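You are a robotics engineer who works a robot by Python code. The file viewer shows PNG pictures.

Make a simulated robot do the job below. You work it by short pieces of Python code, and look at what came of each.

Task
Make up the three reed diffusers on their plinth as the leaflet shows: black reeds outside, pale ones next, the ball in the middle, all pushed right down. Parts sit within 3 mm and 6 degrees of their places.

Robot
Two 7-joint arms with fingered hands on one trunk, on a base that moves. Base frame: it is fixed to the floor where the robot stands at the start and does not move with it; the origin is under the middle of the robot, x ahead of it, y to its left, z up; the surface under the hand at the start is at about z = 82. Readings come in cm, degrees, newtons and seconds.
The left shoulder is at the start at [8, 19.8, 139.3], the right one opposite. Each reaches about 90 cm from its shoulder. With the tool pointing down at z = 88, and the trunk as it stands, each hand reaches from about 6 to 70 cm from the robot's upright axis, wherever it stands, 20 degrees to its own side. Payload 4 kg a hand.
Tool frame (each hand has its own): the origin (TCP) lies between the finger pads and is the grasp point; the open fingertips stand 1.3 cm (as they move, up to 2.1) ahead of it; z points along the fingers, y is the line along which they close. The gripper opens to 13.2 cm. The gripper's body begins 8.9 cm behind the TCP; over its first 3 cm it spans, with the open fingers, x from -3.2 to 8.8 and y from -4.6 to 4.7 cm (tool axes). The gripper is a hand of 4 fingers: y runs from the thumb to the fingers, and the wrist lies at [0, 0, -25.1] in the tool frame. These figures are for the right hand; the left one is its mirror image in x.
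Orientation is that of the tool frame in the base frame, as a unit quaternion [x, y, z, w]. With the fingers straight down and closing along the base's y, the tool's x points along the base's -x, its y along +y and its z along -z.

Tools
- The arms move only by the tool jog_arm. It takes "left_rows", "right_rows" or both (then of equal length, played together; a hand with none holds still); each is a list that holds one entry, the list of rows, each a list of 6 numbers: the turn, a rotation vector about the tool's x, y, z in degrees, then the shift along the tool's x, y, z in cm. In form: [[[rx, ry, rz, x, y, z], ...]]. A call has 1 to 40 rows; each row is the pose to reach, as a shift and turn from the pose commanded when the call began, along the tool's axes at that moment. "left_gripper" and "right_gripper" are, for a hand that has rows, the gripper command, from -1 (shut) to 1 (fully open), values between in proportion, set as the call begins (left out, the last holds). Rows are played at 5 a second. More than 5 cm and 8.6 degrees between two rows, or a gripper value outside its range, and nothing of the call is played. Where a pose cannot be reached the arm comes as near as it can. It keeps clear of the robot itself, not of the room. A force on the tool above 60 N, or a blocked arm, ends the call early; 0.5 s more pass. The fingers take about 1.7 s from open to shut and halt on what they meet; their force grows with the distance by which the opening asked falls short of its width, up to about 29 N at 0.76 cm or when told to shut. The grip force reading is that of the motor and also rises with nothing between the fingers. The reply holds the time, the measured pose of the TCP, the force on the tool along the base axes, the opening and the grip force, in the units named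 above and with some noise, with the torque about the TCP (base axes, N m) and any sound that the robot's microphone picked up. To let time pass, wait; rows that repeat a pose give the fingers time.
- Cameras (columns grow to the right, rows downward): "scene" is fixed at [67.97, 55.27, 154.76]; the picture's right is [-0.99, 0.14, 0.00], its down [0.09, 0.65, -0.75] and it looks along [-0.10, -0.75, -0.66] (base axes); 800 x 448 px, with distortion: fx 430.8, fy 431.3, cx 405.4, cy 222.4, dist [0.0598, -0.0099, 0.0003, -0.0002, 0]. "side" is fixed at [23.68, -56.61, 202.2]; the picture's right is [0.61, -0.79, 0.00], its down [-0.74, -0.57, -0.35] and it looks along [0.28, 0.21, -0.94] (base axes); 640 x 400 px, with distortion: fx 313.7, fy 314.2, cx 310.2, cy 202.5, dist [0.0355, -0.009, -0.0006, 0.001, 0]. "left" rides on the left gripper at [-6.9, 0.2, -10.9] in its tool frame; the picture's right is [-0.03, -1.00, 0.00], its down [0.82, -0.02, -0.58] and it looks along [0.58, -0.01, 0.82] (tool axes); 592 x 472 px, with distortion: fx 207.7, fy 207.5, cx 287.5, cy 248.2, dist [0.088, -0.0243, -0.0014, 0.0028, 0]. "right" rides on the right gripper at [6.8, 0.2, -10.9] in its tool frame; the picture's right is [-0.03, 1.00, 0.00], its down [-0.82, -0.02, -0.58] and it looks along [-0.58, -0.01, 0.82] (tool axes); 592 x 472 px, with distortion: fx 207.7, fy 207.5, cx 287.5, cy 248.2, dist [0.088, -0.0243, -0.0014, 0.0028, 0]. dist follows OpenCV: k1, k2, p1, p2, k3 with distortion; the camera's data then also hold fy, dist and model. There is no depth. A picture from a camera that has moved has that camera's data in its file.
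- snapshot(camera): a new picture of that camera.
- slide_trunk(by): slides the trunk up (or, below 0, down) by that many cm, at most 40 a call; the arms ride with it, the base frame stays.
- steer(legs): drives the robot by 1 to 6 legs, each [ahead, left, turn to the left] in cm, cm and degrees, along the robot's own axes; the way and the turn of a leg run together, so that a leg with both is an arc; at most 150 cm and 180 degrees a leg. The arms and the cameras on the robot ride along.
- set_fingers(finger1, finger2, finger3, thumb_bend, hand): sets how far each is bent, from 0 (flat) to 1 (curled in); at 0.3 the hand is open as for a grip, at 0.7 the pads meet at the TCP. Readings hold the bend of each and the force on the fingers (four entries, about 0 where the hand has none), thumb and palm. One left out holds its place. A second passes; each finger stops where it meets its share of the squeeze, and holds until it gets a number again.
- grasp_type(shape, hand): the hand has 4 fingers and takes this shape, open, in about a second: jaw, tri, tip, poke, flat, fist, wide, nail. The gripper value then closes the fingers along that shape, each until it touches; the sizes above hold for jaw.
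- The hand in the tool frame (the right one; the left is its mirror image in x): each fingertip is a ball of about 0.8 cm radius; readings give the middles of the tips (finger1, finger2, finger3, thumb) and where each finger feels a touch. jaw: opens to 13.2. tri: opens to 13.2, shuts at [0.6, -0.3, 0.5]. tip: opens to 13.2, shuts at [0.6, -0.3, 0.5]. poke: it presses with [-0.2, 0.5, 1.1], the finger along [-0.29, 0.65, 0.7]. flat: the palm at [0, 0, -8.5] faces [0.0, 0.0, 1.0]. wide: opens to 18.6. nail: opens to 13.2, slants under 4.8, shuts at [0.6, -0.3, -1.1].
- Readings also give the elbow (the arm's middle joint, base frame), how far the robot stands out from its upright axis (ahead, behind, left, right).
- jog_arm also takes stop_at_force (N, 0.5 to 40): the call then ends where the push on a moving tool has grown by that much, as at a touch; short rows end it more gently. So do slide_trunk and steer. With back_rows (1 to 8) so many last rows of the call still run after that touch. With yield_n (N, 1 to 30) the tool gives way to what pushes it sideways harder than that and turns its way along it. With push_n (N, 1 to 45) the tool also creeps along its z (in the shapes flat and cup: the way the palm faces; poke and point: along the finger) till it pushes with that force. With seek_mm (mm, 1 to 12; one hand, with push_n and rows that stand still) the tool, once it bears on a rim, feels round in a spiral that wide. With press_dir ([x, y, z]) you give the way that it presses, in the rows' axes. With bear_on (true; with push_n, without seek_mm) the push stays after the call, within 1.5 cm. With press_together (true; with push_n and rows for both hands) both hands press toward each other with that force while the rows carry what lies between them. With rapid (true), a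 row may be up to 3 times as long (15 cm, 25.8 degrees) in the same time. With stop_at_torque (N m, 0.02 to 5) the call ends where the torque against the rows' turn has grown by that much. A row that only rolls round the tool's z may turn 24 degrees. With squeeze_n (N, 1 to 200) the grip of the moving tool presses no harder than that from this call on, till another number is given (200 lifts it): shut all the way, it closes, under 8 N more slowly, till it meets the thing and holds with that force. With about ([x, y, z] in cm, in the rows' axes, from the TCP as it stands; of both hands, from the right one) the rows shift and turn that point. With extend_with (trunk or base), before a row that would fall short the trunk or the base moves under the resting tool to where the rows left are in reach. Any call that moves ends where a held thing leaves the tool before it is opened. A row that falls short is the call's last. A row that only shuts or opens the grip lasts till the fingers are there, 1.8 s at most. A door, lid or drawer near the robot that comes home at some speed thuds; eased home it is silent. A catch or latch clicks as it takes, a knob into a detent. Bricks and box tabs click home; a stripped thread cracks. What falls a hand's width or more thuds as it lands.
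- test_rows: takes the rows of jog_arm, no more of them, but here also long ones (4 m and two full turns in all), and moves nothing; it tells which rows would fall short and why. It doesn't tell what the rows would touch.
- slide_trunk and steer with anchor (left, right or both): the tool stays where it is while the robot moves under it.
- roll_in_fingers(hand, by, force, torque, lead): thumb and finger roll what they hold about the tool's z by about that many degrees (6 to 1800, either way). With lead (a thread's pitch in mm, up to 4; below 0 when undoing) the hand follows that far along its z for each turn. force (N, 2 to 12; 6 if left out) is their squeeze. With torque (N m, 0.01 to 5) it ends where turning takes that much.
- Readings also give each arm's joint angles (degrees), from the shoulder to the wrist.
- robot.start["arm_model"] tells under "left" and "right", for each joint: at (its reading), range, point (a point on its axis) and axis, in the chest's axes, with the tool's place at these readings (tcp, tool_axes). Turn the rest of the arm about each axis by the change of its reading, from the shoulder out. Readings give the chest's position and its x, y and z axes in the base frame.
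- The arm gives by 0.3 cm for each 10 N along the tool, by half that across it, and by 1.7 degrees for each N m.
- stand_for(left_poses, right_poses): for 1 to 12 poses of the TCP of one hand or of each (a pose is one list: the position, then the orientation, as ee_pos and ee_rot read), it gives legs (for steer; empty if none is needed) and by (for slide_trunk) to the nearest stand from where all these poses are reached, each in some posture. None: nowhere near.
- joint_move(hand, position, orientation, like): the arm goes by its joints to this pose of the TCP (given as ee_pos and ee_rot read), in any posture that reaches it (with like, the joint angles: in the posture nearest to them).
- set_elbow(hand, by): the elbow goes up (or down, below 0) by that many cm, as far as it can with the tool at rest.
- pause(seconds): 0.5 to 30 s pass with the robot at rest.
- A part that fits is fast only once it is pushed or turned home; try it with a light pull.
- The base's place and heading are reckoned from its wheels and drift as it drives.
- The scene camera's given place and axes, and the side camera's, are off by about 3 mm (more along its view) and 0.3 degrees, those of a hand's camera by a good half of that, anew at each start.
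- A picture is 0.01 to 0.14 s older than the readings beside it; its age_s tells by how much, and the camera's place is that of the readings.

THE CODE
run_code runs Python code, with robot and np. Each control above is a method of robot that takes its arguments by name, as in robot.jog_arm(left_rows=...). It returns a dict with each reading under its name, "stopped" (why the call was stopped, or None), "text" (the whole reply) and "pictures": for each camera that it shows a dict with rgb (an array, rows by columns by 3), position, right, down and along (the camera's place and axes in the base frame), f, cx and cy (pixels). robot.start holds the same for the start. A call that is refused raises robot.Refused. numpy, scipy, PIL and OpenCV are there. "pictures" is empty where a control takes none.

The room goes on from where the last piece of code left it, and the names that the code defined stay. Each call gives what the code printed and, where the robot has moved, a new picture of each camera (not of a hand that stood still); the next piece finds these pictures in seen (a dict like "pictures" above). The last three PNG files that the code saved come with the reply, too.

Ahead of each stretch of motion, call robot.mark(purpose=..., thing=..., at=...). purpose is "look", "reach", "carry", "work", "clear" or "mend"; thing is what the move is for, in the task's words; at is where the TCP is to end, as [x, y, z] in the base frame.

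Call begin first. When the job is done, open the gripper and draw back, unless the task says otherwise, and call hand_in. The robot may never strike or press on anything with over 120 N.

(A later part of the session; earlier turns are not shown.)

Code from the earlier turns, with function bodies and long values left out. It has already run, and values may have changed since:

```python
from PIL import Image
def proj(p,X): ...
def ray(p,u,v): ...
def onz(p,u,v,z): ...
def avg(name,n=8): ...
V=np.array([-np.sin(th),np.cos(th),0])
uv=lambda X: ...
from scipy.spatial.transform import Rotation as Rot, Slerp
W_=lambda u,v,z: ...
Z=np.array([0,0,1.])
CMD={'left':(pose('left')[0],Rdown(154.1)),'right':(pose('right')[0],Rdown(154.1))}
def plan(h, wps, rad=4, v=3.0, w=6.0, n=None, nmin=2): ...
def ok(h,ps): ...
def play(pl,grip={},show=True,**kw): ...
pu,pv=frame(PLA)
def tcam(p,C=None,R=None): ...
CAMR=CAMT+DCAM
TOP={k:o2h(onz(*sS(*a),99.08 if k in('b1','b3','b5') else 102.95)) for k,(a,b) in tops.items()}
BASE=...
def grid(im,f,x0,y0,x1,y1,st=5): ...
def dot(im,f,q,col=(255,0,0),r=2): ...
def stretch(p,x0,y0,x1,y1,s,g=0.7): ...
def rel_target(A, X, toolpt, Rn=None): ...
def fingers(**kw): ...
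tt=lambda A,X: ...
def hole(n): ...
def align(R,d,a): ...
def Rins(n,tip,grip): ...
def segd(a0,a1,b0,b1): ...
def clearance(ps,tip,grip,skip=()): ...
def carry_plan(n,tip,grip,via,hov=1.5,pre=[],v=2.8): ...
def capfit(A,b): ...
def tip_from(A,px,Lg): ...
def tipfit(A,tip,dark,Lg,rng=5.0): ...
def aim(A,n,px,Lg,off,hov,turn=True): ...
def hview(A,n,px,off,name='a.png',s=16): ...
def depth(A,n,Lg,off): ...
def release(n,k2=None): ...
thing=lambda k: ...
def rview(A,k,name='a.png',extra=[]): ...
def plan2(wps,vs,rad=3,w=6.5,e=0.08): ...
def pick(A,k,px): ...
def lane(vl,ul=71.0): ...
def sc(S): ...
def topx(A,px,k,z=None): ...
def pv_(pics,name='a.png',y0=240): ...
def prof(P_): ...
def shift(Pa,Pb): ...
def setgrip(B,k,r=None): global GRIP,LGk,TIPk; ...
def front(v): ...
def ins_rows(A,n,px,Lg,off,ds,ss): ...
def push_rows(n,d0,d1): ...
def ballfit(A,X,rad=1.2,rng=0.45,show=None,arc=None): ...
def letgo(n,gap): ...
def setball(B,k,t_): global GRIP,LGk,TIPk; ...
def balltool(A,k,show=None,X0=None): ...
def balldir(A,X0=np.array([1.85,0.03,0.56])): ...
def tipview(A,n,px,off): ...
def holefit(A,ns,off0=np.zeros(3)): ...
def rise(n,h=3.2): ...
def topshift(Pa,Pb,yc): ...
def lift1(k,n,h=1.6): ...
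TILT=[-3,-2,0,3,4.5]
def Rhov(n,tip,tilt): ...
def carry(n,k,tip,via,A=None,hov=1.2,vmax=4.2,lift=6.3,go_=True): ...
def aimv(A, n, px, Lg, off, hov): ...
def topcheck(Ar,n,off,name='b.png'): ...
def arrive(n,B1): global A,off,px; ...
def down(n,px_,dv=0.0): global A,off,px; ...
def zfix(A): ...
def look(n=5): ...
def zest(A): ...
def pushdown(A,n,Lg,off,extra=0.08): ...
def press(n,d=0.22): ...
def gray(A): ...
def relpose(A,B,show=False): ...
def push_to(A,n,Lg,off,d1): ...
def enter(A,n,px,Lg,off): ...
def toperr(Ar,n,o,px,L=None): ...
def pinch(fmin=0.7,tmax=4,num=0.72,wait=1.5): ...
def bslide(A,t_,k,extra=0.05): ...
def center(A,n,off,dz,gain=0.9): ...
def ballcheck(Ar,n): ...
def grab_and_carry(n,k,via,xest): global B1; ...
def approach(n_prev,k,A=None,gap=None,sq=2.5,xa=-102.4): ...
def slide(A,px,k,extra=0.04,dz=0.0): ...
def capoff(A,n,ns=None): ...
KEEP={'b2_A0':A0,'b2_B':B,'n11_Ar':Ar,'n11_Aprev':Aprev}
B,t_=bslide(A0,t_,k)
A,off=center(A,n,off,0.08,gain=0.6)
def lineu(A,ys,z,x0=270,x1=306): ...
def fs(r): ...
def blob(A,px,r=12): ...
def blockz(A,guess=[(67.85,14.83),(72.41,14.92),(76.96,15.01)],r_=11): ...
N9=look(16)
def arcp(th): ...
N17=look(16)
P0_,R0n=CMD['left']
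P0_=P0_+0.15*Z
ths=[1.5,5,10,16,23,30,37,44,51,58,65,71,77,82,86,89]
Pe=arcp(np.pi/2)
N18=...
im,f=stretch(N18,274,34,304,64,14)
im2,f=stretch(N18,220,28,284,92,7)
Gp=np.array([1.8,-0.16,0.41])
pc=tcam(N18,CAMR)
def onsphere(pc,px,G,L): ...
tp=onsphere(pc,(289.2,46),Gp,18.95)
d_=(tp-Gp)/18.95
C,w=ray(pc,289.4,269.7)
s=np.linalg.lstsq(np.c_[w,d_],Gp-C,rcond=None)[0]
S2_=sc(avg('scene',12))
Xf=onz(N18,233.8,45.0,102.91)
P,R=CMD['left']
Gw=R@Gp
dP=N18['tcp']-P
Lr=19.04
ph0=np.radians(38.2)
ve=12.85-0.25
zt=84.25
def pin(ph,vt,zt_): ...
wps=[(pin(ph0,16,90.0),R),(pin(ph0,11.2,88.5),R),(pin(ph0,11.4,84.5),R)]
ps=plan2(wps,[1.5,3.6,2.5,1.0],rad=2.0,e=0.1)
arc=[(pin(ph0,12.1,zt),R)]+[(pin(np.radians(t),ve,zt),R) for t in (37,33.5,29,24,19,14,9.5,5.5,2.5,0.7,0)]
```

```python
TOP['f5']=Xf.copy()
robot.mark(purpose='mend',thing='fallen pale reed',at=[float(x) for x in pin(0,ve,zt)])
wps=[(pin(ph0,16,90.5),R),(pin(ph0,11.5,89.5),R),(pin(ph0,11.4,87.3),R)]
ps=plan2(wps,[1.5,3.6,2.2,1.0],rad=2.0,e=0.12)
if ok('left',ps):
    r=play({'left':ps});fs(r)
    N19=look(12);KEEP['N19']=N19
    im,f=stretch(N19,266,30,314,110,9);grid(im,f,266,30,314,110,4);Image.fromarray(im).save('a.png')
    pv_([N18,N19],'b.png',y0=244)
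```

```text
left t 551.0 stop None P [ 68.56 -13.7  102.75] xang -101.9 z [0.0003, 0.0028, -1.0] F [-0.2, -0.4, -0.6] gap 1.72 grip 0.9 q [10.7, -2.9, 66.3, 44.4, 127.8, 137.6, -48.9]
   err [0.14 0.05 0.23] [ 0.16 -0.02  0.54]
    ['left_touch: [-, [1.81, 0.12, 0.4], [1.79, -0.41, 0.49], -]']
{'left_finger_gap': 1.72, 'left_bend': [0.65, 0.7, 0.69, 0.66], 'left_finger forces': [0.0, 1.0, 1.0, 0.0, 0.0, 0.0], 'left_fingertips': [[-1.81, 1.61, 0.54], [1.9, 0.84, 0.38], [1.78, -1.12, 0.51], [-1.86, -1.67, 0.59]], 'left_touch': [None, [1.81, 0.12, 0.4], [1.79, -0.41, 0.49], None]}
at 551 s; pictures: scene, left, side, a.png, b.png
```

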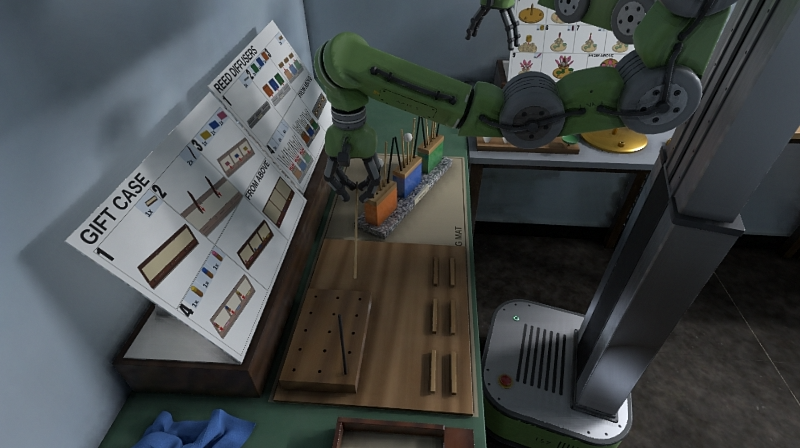

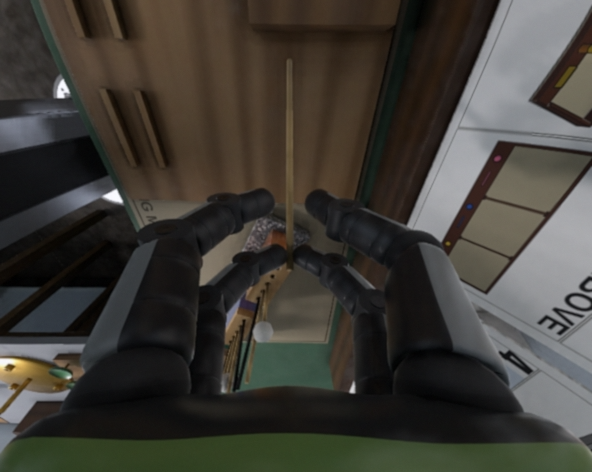

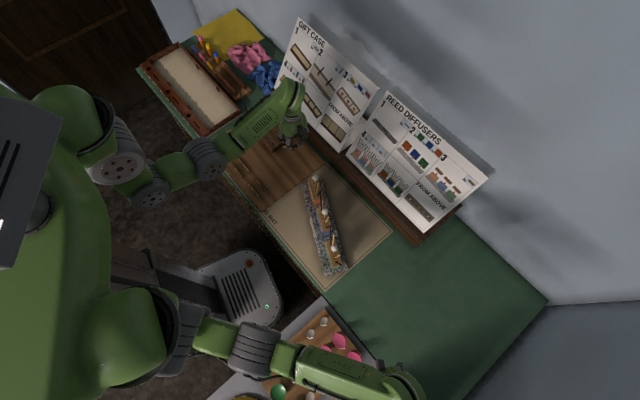

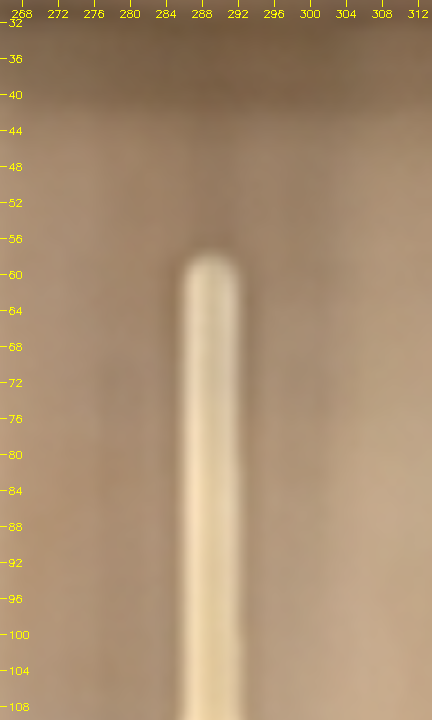

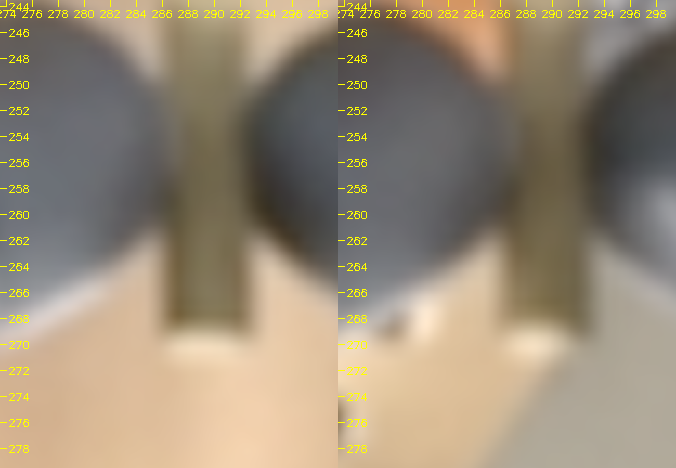

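```python
pc=tcam(N19,CAMR);tp=onsphere(pc,(289.0,58.5),Gp,Lr);d_=(tp-Gp)/Lr;ph1=np.arctan2(-d_[0],d_[2]);print(np.degrees(ph1),'tip',uv(N19['tcp']+N19['R']@tp))
print('face',uv(onz(N19,300,30,82.7)))
ph1=ph1-np.radians(0.8);a1=np.degrees(ph1)
ps=[(pin(ph1,10.9,86.2),R),(pin(ph1,11.3,85.2),R),(pin(ph1,12.0,84.5),R)]+[(pin(np.radians(t),ve,84.35),R) for t in (a1-1,a1-4,a1-8,22,17.5,13,9,5.5,2.5,0.7,0)]
for p_,_ in ps: print(uv(p_+Gw),end=' ')
if ok('left',ps):
    r=play({'left':ps});fs(r)
    N20=look(16);KEEP['N20']=N20
    im,f=stretch(N20,266,150,314,200,14);grid(im,f,266,150,314,200,2);Image.fromarray(im).save('a.png')
    pv_([KEEP['b2_B'],N20],'b.png',y0=244)
```

```text
35.33250399989052 tip [69.6  10.79 86.92]
face [70.62 13.28 82.7 ]
[ 69.93  -0.06 101.74] [ 69.93   0.34 100.74] [ 69.93   1.04 100.04] [ 69.93   1.91 100.07] [ 69.93   2.76 100.6 ] [ 69.93   3.93 101.23] [ 69.93   5.3  101.85] [ 69.93   6.71 102.36] [ 69.93   8.15 102.75] [ 69.93   9.45 103.01] [ 69.93  10.61 103.15] [ 69.93  11.6  103.22] [ 69.93  12.2  103.24] [ 69.93  12.43 103.24] left t 554.2 stop None P [ 71.12  -0.93 104.01] xang -101.9 z [0.0016, 0.0013, -1.0] F [-0.2, 0.0, 0.2] gap 1.72 grip 1.2 q [26.7, -0.3, 68.0, 39.9, 128.2, 137.1, -64.5]
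   err [-0.08  0.15  0.36] [ 0.07 -0.09  0.54]
    ['left_touch: [-, [1.8, 0.11, 0.38], [1.79, -0.36, 0.35], -]']
{'left_finger_gap': 1.72, 'left_bend': [0.65, 0.7, 0.69, 0.66], 'left_finger forces': [0.0, 1.0, 1.1, 0.0, 0.1, 0.0], 'left_fingertips': [[-1.81, 1.61, 0.54], [1.9, 0.84, 0.38], [1.78, -1.12, 0.51], [-1.86, -1.67, 0.59]], 'left_touch': [None, [1.8, 0.11, 0.38], [1.79, -0.36, 0.35], None]}
at 554 s; pictures: scene, left, side, a.png, b.png
```

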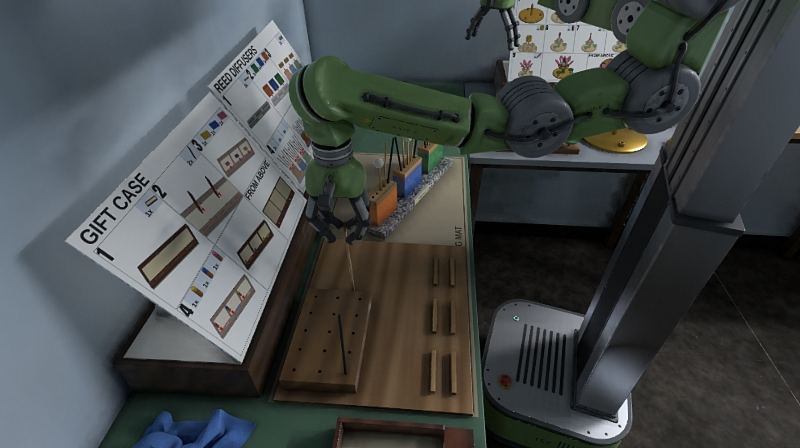

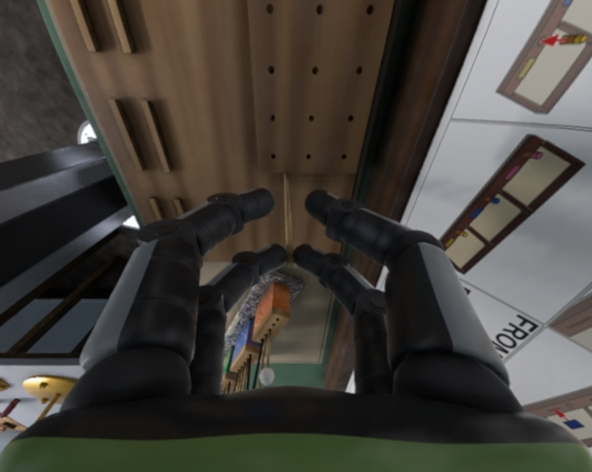

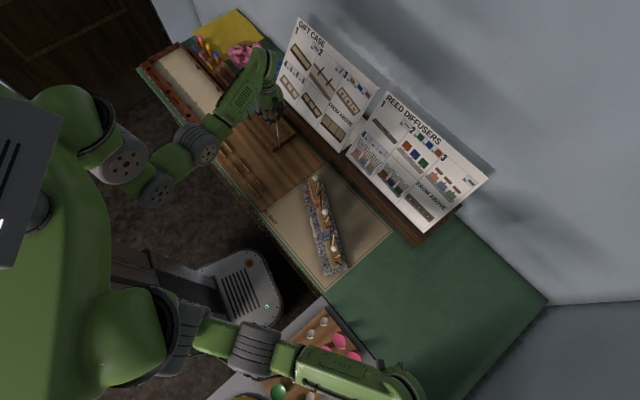

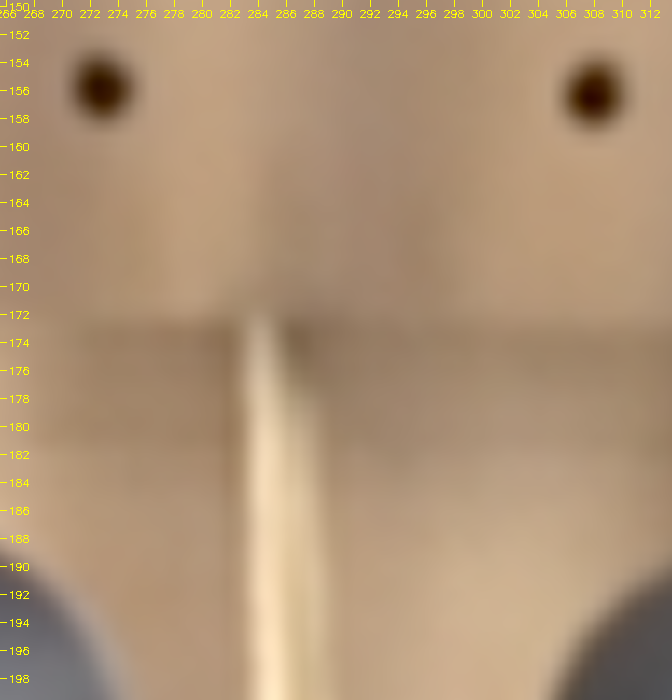

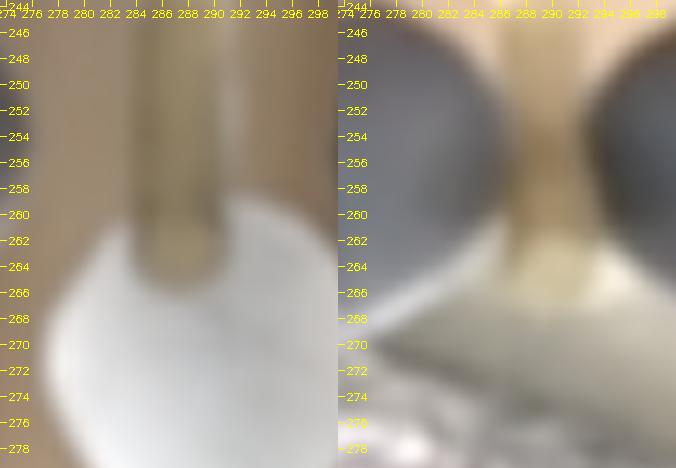

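```python
pc=tcam(N20,CAMR)
Xe=tt(N20,onz(N20,285.2,174.0,85.9));print(Xe)
GRIP=np.array([1.8,-0.15,0.45]);LGk=19.0
d_=(Xe-GRIP)/np.linalg.norm(Xe-GRIP);TIPk=GRIP+LGk*d_;print(TIPk,TILT)
C,w=ray(pc,290.2,264.3);s=np.linalg.lstsq(np.c_[w,d_],GRIP-C,rcond=None)[0];print('stub',s[1])
n=13;k='m4';BASE[k]=W_(70,12.6,85.7);TOP[k]=W_(70,12.6-6,102.9)
via=[(W_(70.2,4,92.3),3.0),(W_(70.9,-3,94.4),3.2)]
r=carry(n,k,TIPk,via,N20,lift=4.0)
B1=N20
if r is not None: arrive(n,B1); KEEP['n13_hov']=A
```

```text
[ 1.6   0.35 18.14]
[ 1.59  0.39 19.44] [-3, -2, 0, 3, 4.5]
stub 1.0549214141733314
16 {12: 0.8, 'caps': 1.2, 11: 3.24, 10: 4.97}
left t 558.2 stop None P [ 65.97 -24.39 112.2 ] xang -126.8 z [-0.0106, -0.068, -0.9976] F [0.8, 0.4, 0.3] gap 1.72 grip 1.2 q [-0.6, 1.7, 82.0, 30.3, 124.0, 148.0, -68.8]
   err [ 0.38 -0.17 -0.  ] [-0.01 -0.28  0.8 ]
    ['left_touch: [-, [1.77, 0.14, 0.43], [1.76, -0.4, 0.41], -]']
[0.1, 1.0, 1.0, 0.0, 0.0, 0.0] [None, [1.77, 0.14, 0.43], [1.76, -0.4, 0.41], None]
edges u -0.06 far -0.12 near [0.14 0.14 0.15]
holes [14] [[-0.08, 0.05]]
off -0.03 0.08
holes [14] [[-0.08, 0.05]]
off(holes) -0.05 0.08
pred tip px [285.03 171.13]
at 558 s; pictures: scene, left, side, a.png, c.png, b.png
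```

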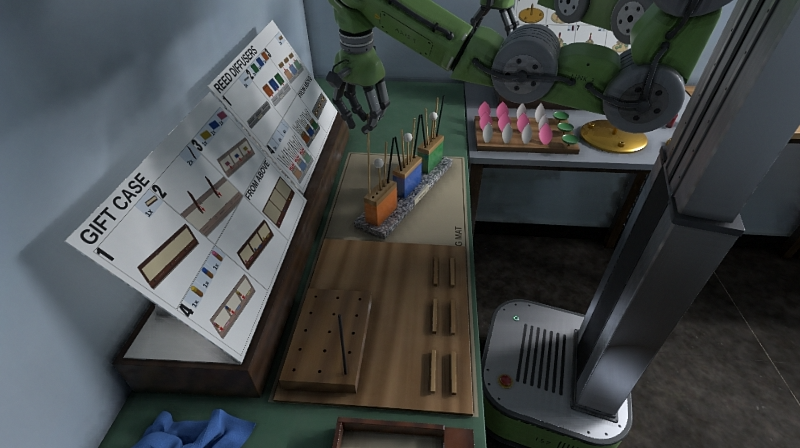

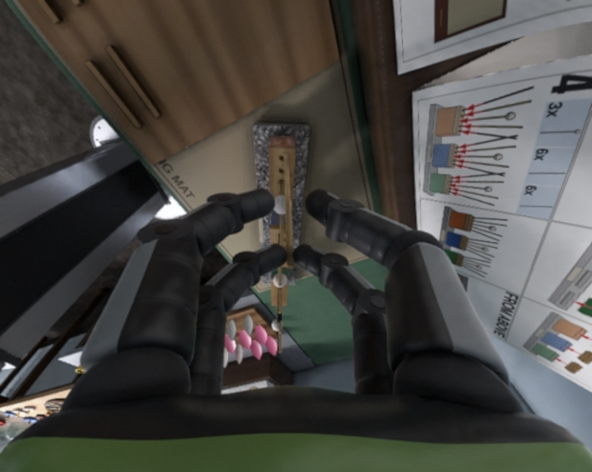

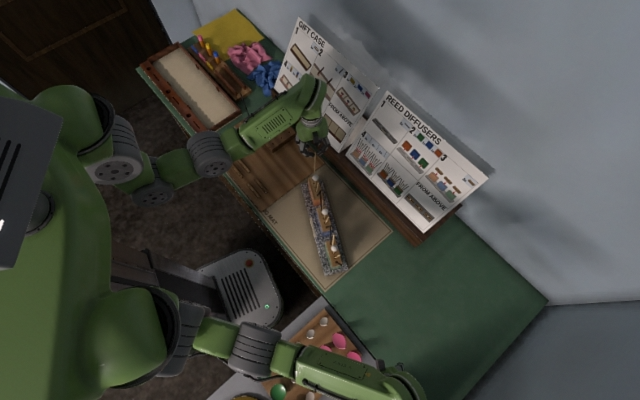

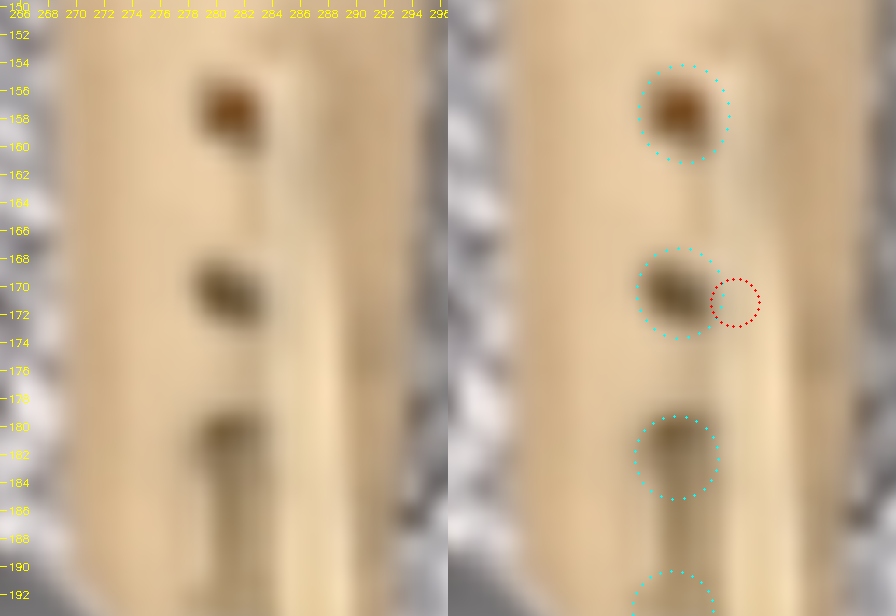

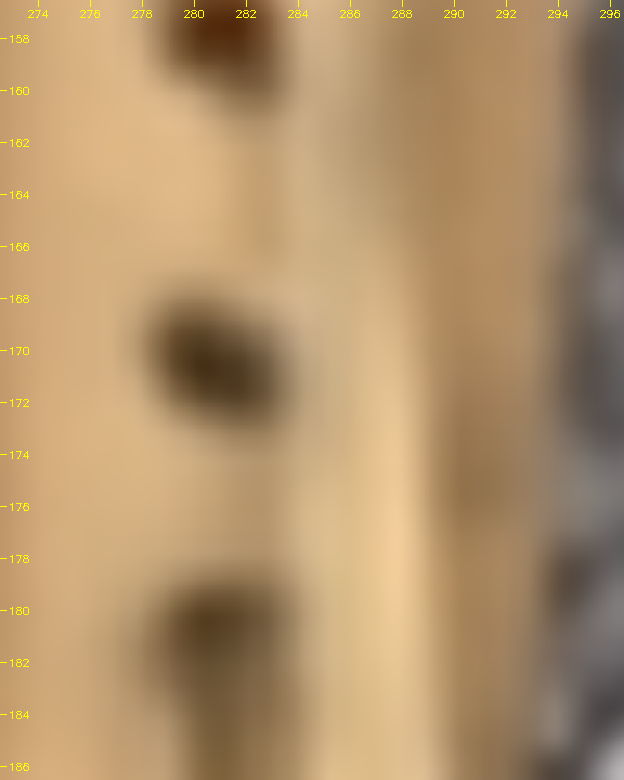

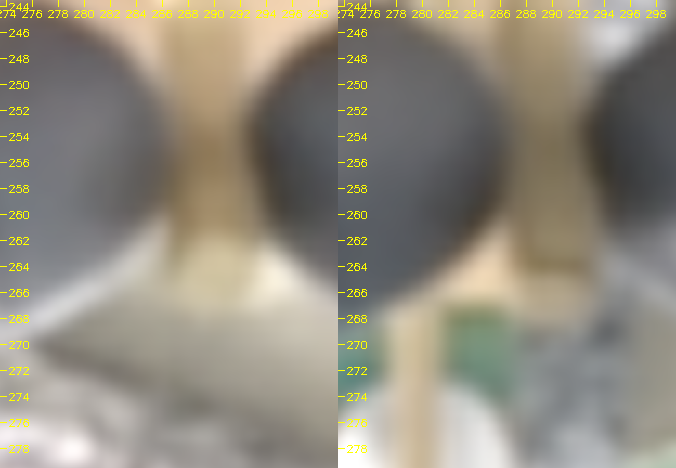

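```python
im,f=stretch(A,262,120,310,210,10);grid(im,f,262,120,310,210,4)
rgb=np.asarray(A['rgb'],float);rat=rgb[...,1]/np.maximum(rgb[...,0],1)
sub=rat[120:210,262:310];sub=np.clip((sub-0.78)/(0.92-0.78),0,1)*255
im2=np.array(Image.fromarray(sub.astype(np.uint8)).resize((im.shape[1],im.shape[0]),Image.BICUBIC).convert('RGB'))
Image.fromarray(np.hstack([im,im2])).save('a.png')
S2_=sc(avg('scene',16));im,f=stretch(S2_,350,120,410,215,10);grid(im,f,350,120,410,215,5)
dot(im,f,proj(S2_,A['tcp']+A['R']@TIPk));dot(im,f,proj(S2_,A['tcp']+A['R']@GRIP));dot(im,f,proj(S2_,hole(13)[0]),(0,255,0))
Image.fromarray(im).save('b.png')
```

```text
at 558 s; pictures: a.png, b.png
```

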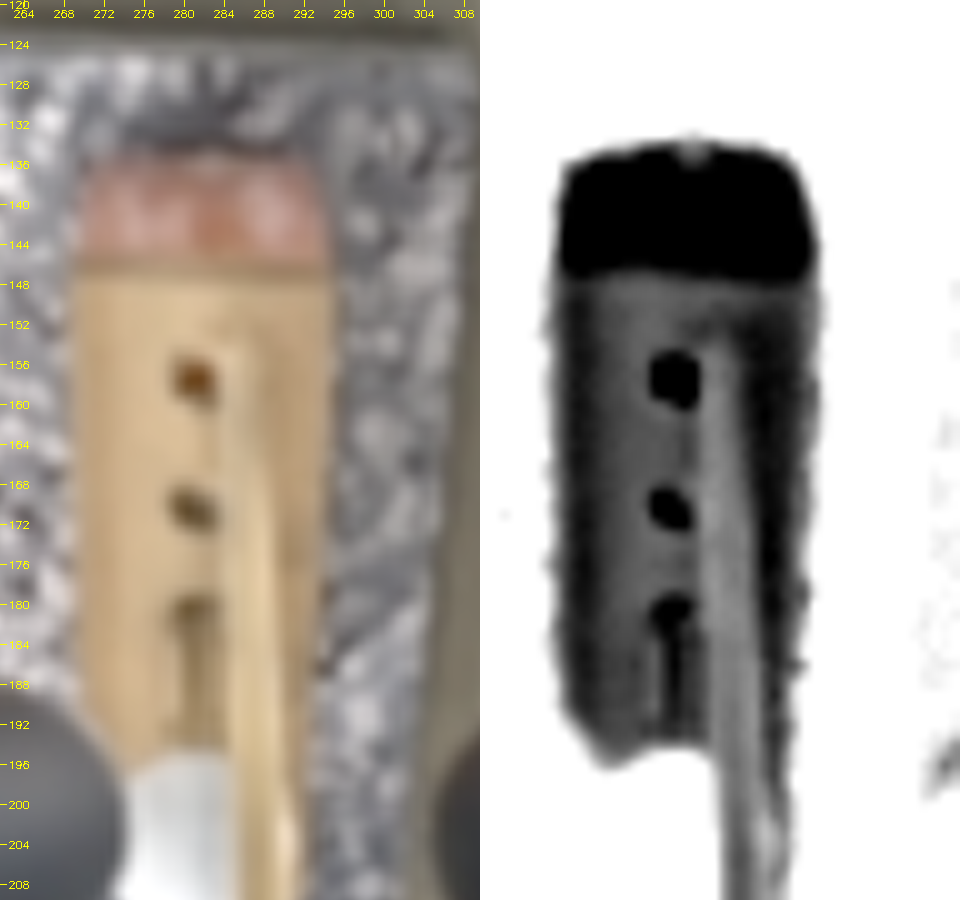

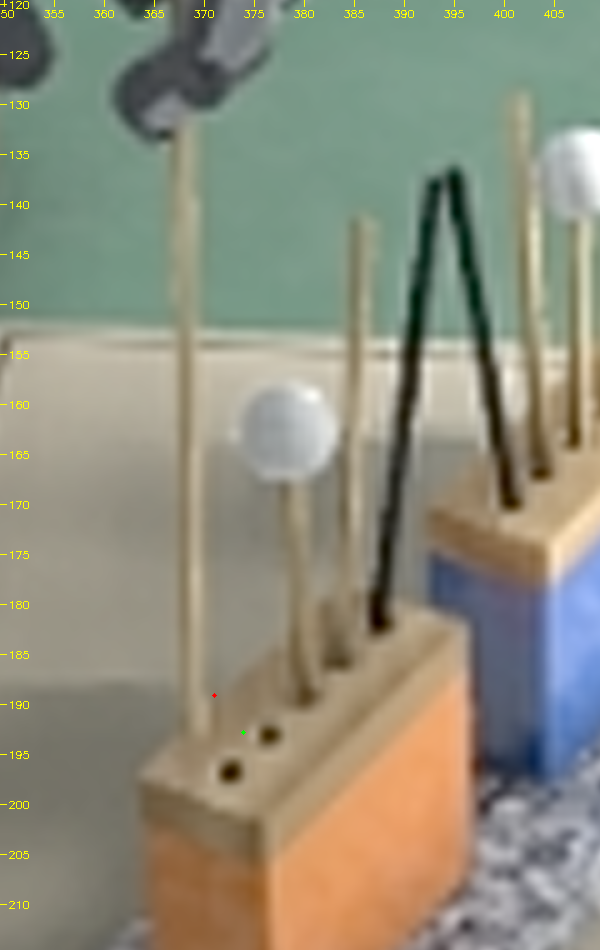

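```python
Pn,Rn=aimv(A,n,np.array([285.0,154.7]),LGk,off,0.45)
pc=tcam(A,CAMR);tp=onsphere(pc,(285.0,154.7),GRIP,LGk);d_=(tp-GRIP)/LGk;print(tp,np.degrees(np.arctan2(-d_[0],d_[2])))
C,w=ray(pc,290.2,266.6);s=np.linalg.lstsq(np.c_[w,d_],GRIP-C,rcond=None)[0];print('stub',s[1])
```

```text
tip tool [-0.52  0.43 19.3 ] height 1.21 lateral u 0.45 v 2.52 tilt u -0.1 v -3.5
[-0.52  0.43 19.3 ] 7.017446354137083
stub 1.1379202587306527
at 558 s; pictures: none, as the robot has not moved
```

```python
LGk=18.97
px=np.array([285.0,154.7]);tip=tip_from(A,px,LGk);TIPk=tip.copy();P,R=CMD['left'];H,a=hole(n)
t3=np.radians(3.5);a3=np.sin(t3)*pv+np.cos(t3)*Z
Rr=align(A['R'],tip-GRIP,a3);Q=Rr@A['R'].T
Pn=P+(H+off+0.7*a3-Q@A['R']@tip-A['tcp']);Rn=Q@R
ps=plan('left',[(Pn,Rn)],v=0.6,w=2.0)
print(len(ps),np.degrees(Rot.from_matrix(Q).magnitude()),clearance(ps,tip,GRIP))
Rf=align(A['R'],tip-GRIP,a)@A['R'].T@R
chk=[(H-d*a-Rf@tip,Rf) for d in (0.5,3,6,8.4)]
if ok('left',ps+chk):
    r=play({'left':ps});fs(r)
    Aprev=A;A=look(16);off=capoff(A,n);aimv(A,n,px,LGk,off,0.45);tipview(A,n,px,off);pv_([Aprev,A],'b.png',y0=244)
```

```text
5 7.050380246363903 {12: 0.67, 'caps': 0.7, 11: 2.93, 10: 4.63}
left t 559.5 stop None P [ 65.54 -24.07 111.42] xang -127.1 z [-0.0847, -0.1603, -0.9834] F [0.5, 0.2, 0.2] gap 1.72 grip 1.0 q [3.1, 1.8, 80.3, 30.7, 130.1, 149.3, -71.0]
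   err [ 0.32 -0.07 -0.02] [ 0.23 -0.33  0.51]
    ['left_touch: [-, [1.82, 0.04, 0.38], [1.79, -0.38, 0.39], -]']
{'left_finger_gap': 1.72, 'left_bend': [0.65, 0.7, 0.69, 0.66], 'left_finger forces': [0.0, 1.0, 1.0, 0.0, 0.0, 0.0], 'left_fingertips': [[-1.81, 1.61, 0.54], [1.9, 0.84, 0.38], [1.78, -1.12, 0.51], [-1.86, -1.67, 0.59]], 'left_touch': [None, [1.82, 0.04, 0.38], [1.79, -0.38, 0.39], None]}
edges u -0.01 far -0.19 near [0.23 0.22 0.23]
holes [14] [[-0.09, 0.11]]
off -0.02 0.14
holes [14] [[-0.09, 0.11]]
off(holes) -0.06 0.14
tip tool [-0.53  0.43 19.27] height 0.69 lateral u -0.18 v 0.19 tilt u 0.2 v 3.2
at 560 s; pictures: scene, left, side, a.png, c.png, b.png
```

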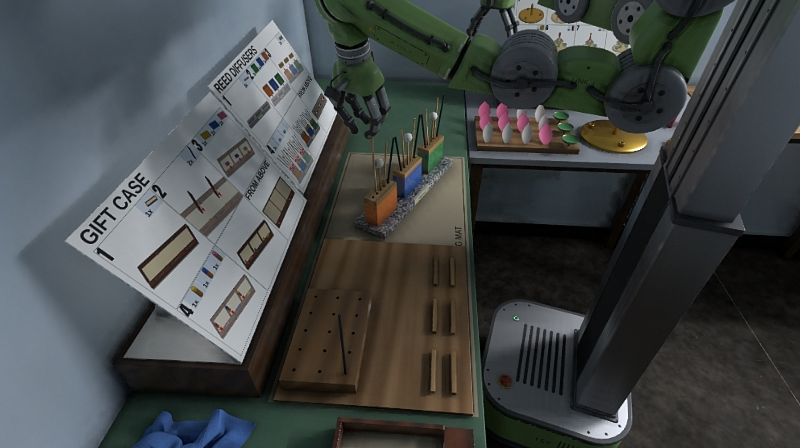

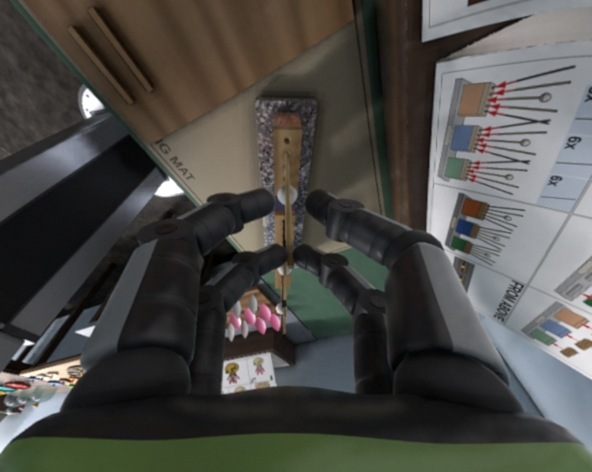

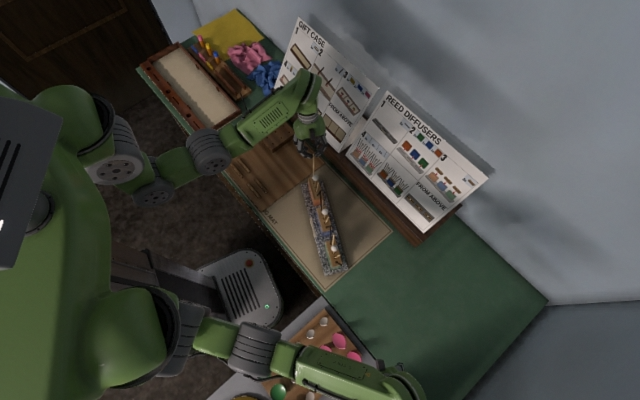

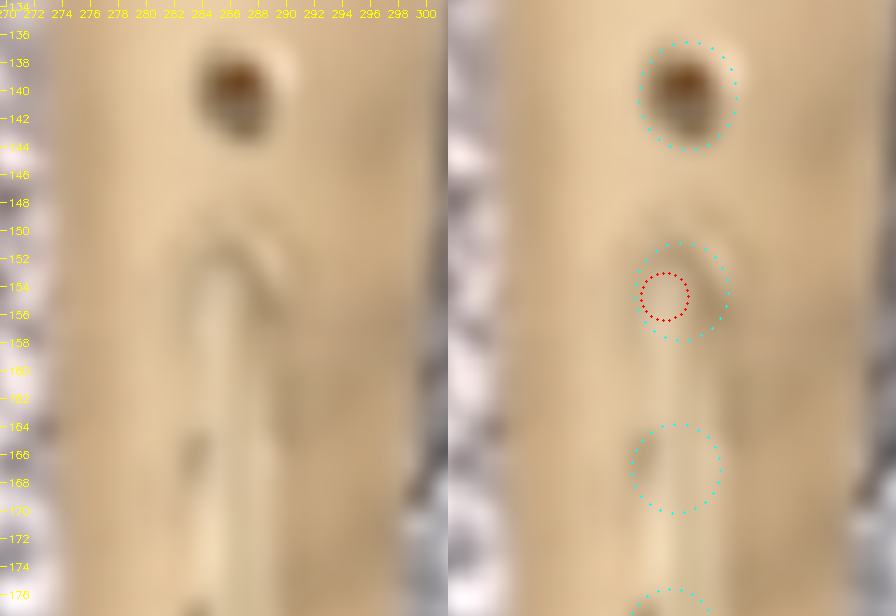

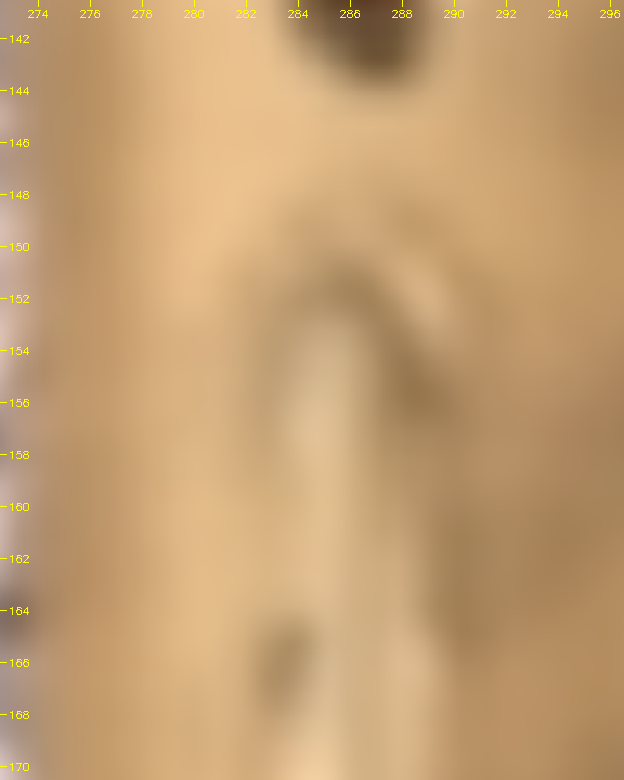

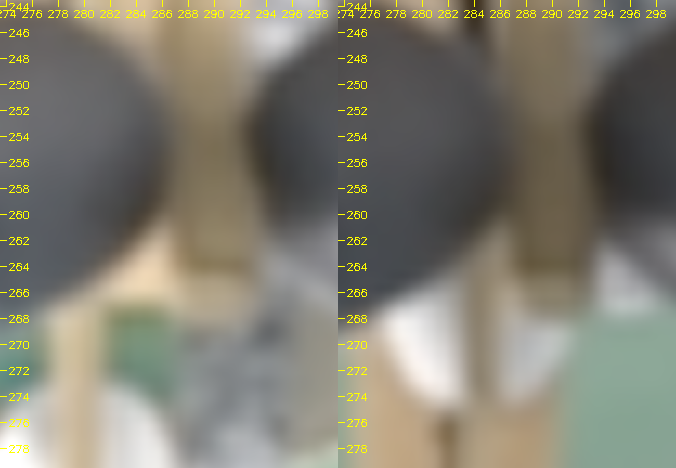

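```python
down(n,(285.3,154.1),0.0)
```

```text
tip tool [-0.6   0.39 19.26] height 0.68 lateral u -0.14 v 0.27 tilt u 0.1 v 2.9
[0.1, 1.0, 1.0, 0.0, 0.1, 0.0] [None, [1.77, 0.02, 0.4], [1.8, -0.38, 0.42], None]
edges u -0.04 far -0.26 near [0.04 0.03 0.04]
holes [14] [[0.05, -0.08]]
off 0.04 -0.05
holes [14] [[0.05, -0.08]]
off(holes) 0.08 -0.05
tip tool [-0.6   0.39 19.26] height 0.40 lateral u 0.01 v -0.05 tilt u -0.1 v 3.0
at 560 s; pictures: scene, left, side, a.png, c.png
```

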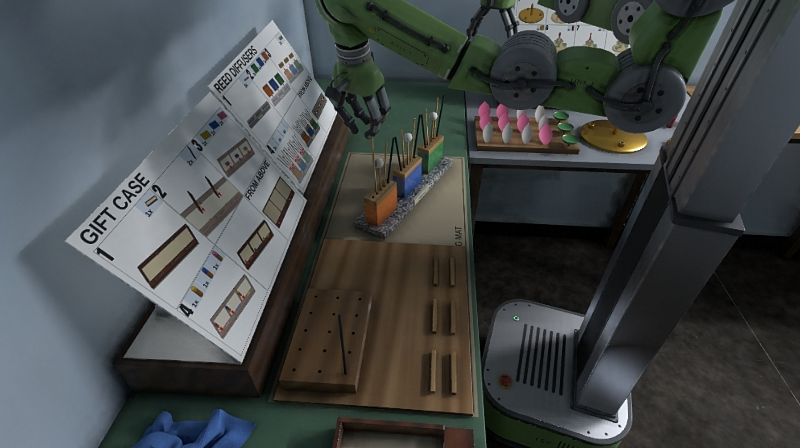

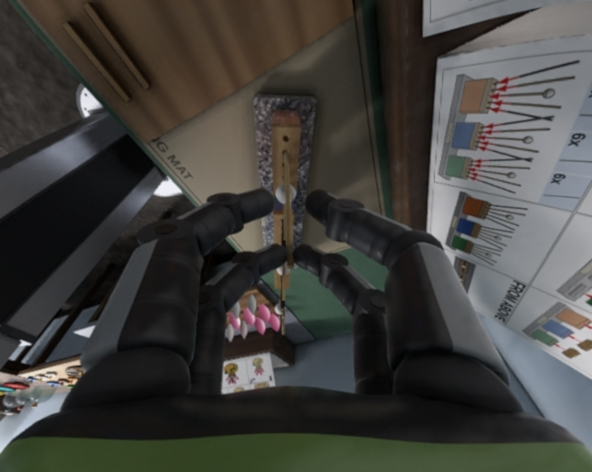

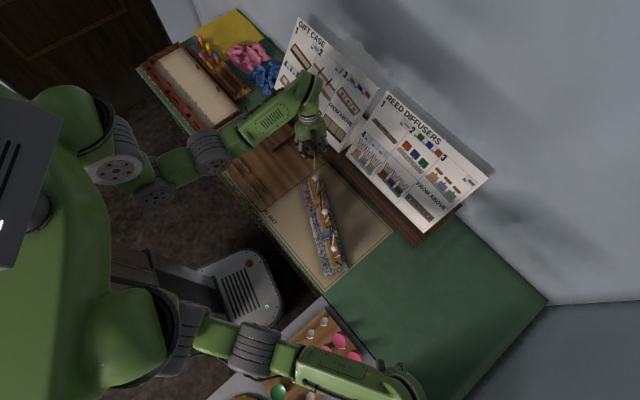

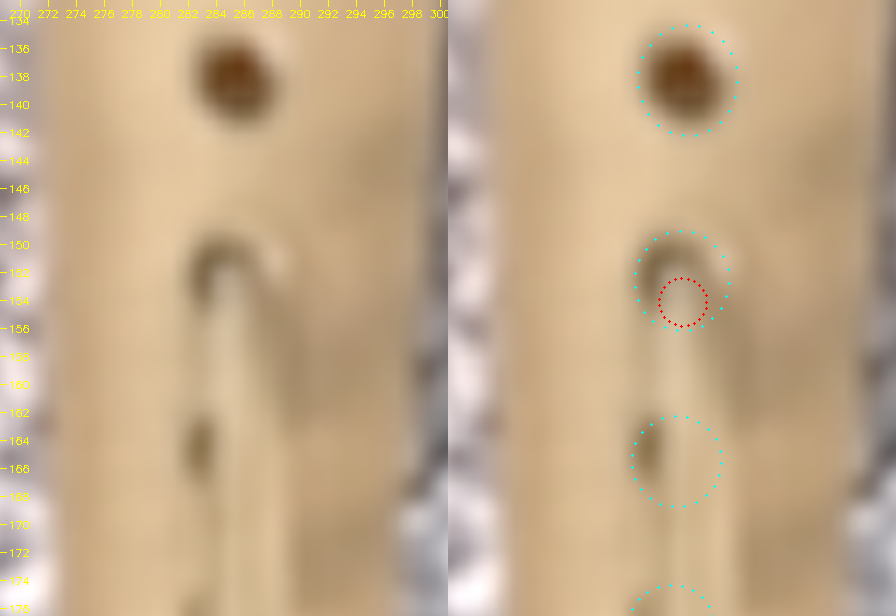

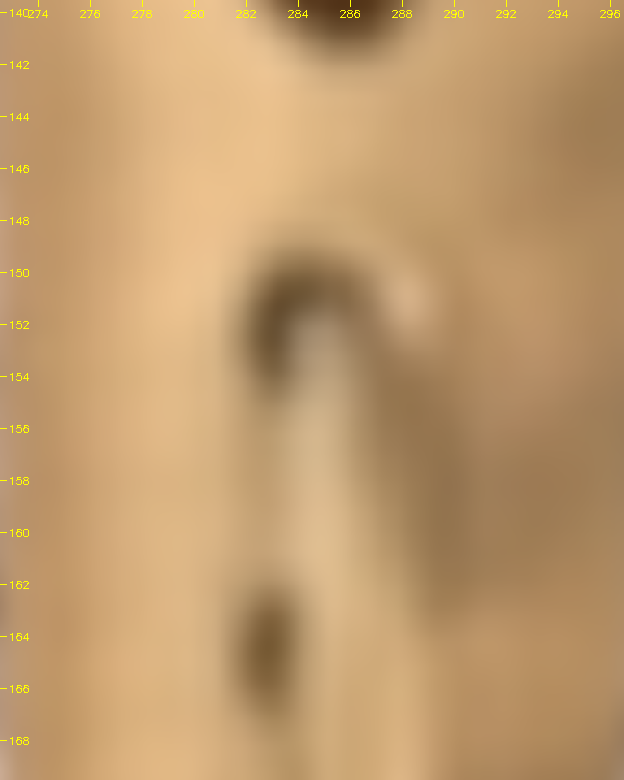

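```python
px=np.array([285.3,153.4]); Aprev=A; A,off=enter(A,n,px,LGk,off); pv_([Aprev,A],'b.png',y0=244)
```

```text
None [0.1, 1.0, 1.1, 0.0, 0.1, 0.1] [None, [1.78, 0.13, 0.36], [1.83, -0.39, 0.41], None]
edges u -0.05 far -0.36 near [0.09 0.12 0.12]
holes [14] [[-0.08, -0.05]]
off -0.03 -0.02
holes [14] [[-0.08, -0.05]]
off(holes) -0.05 -0.02
depth 1.54 grip lateral u 0.06 t 0.05
at 562 s; pictures: scene, left, side, a.png, b.png
```

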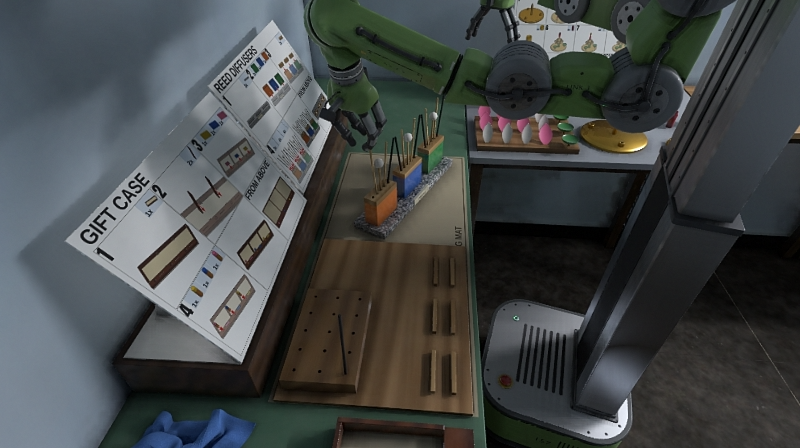

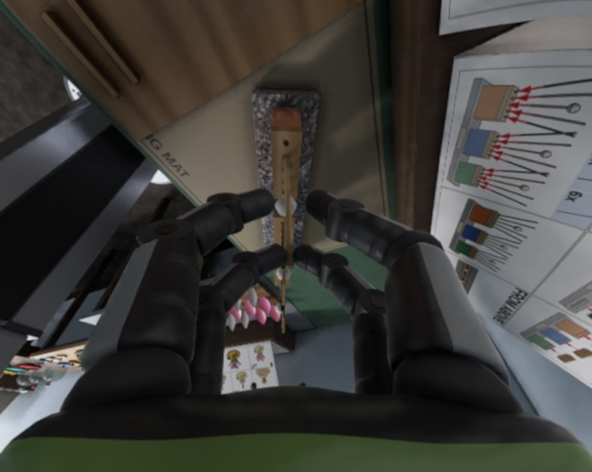

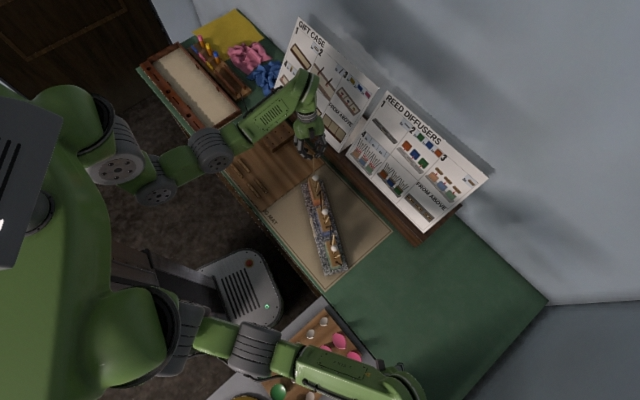

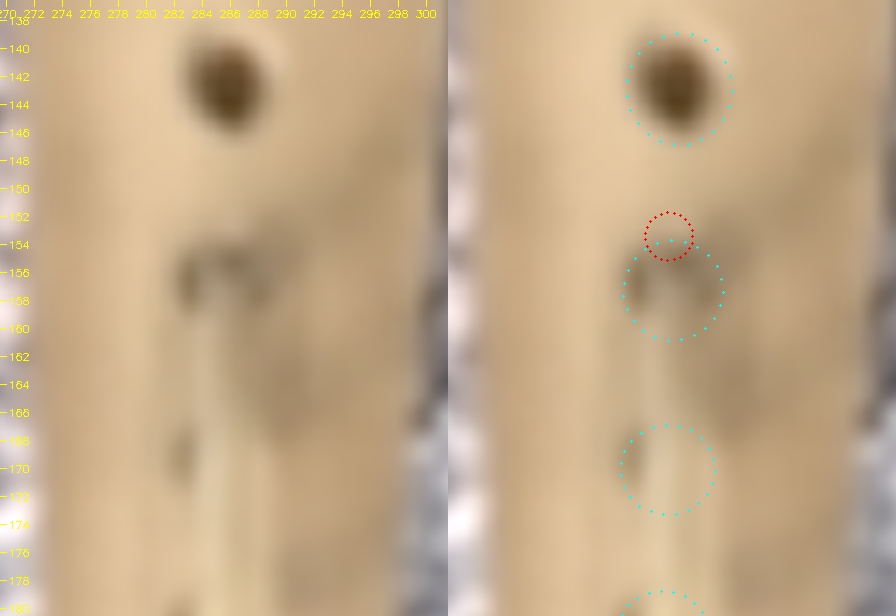

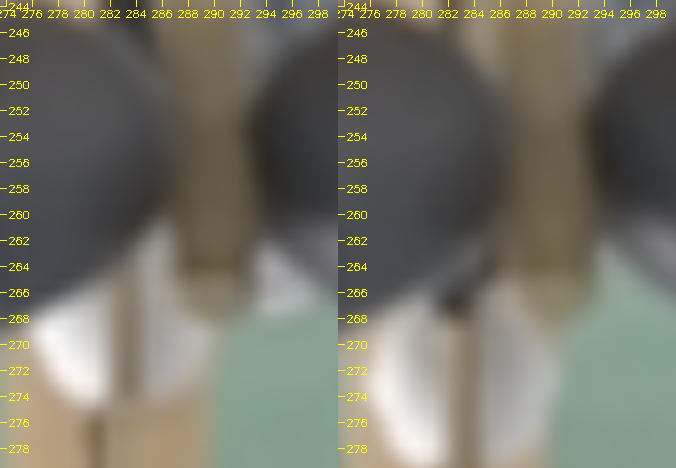

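```python
Aprev=A; A,off,d_=pushdown(A,n,LGk,off,extra=0.1); pv_([Aprev,A],'b.png',y0=244)
```

```text
None [0.0, 1.2, 1.2, 0.0, 0.0, 0.0] [None, [1.87, 0.02, 0.4], [1.79, -0.39, 0.37], None] [-0.7, 0.1, 0.2]
edges u 0.35 far 0.08 near [0.15 0.15 0.15]
holes [14] [[0.26, 0.02]]
off 0.34 0.05
holes [14] [[0.26, 0.02]]
off(holes) 0.29 0.05
depth 8.40 grip lateral u -0.07 t 0.08
at 565 s; pictures: scene, left, side, b.png
```

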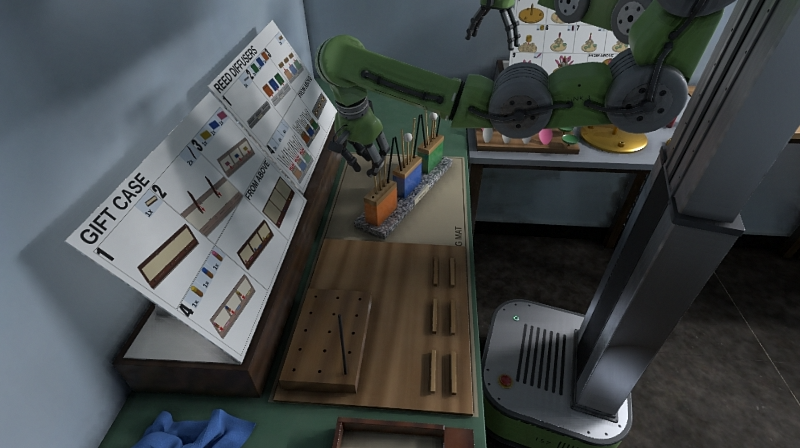

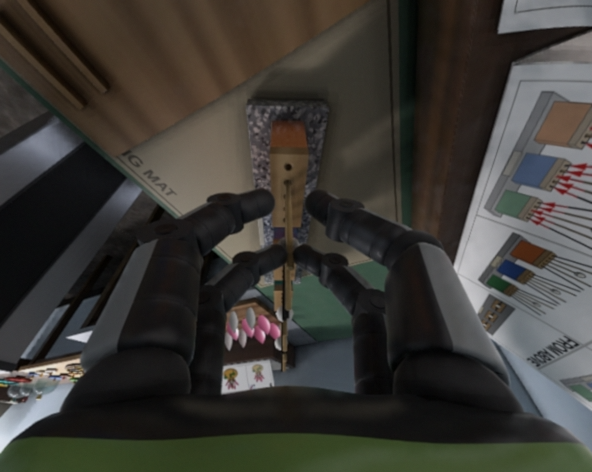

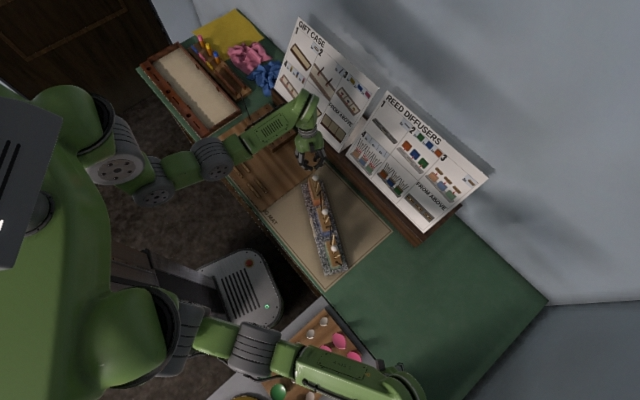

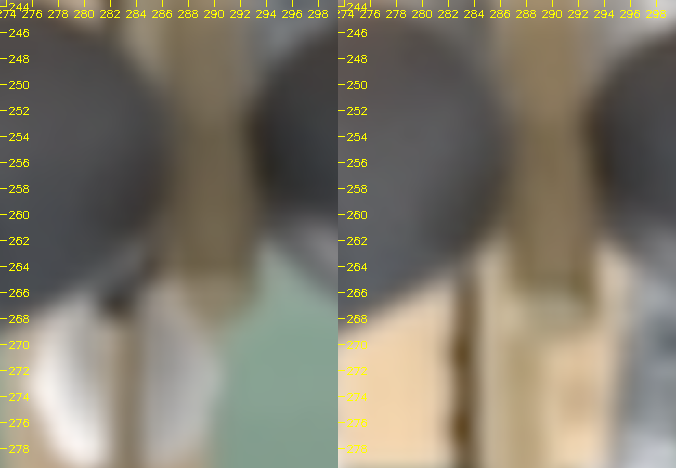

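```python
letgo(n,1.6); Ar=look(12); o=capoff(Ar,n); topcheck(Ar,n,o); KEEP['n13_Ar']=Ar
print(uv(TOP['f5']),uv(BASE['f5']))
S2_=sc(avg('scene',12));print(uv(onz(S2_,339.0,315.3,102.91)),proj(S2_,TOP['f5']))
im,f=stretch(S2_,320,300,370,380,10);grid(im,f,320,300,370,380,5);Image.fromarray(im).save('a.png')
```

```text
let go 566.1 1.41 [0.1, 0.0, 0.1, 0.1, 0.1, 0.1] None
edges u -0.02 far -0.07 near [0.05 0.03 0.02]
holes [14] [[-0.05, -0.11]]
off -0.00 -0.08
holes [14] [[-0.05, -0.11]]
off(holes) -0.02 -0.08
model top px [291.9  269.36]
[ 66.88  31.45 102.91] [67.78 31.1  85.7 ]
[ 66.77  31.85 102.91] [338.79 313.01]
at 566 s; pictures: scene, side, b.png, a.png
```

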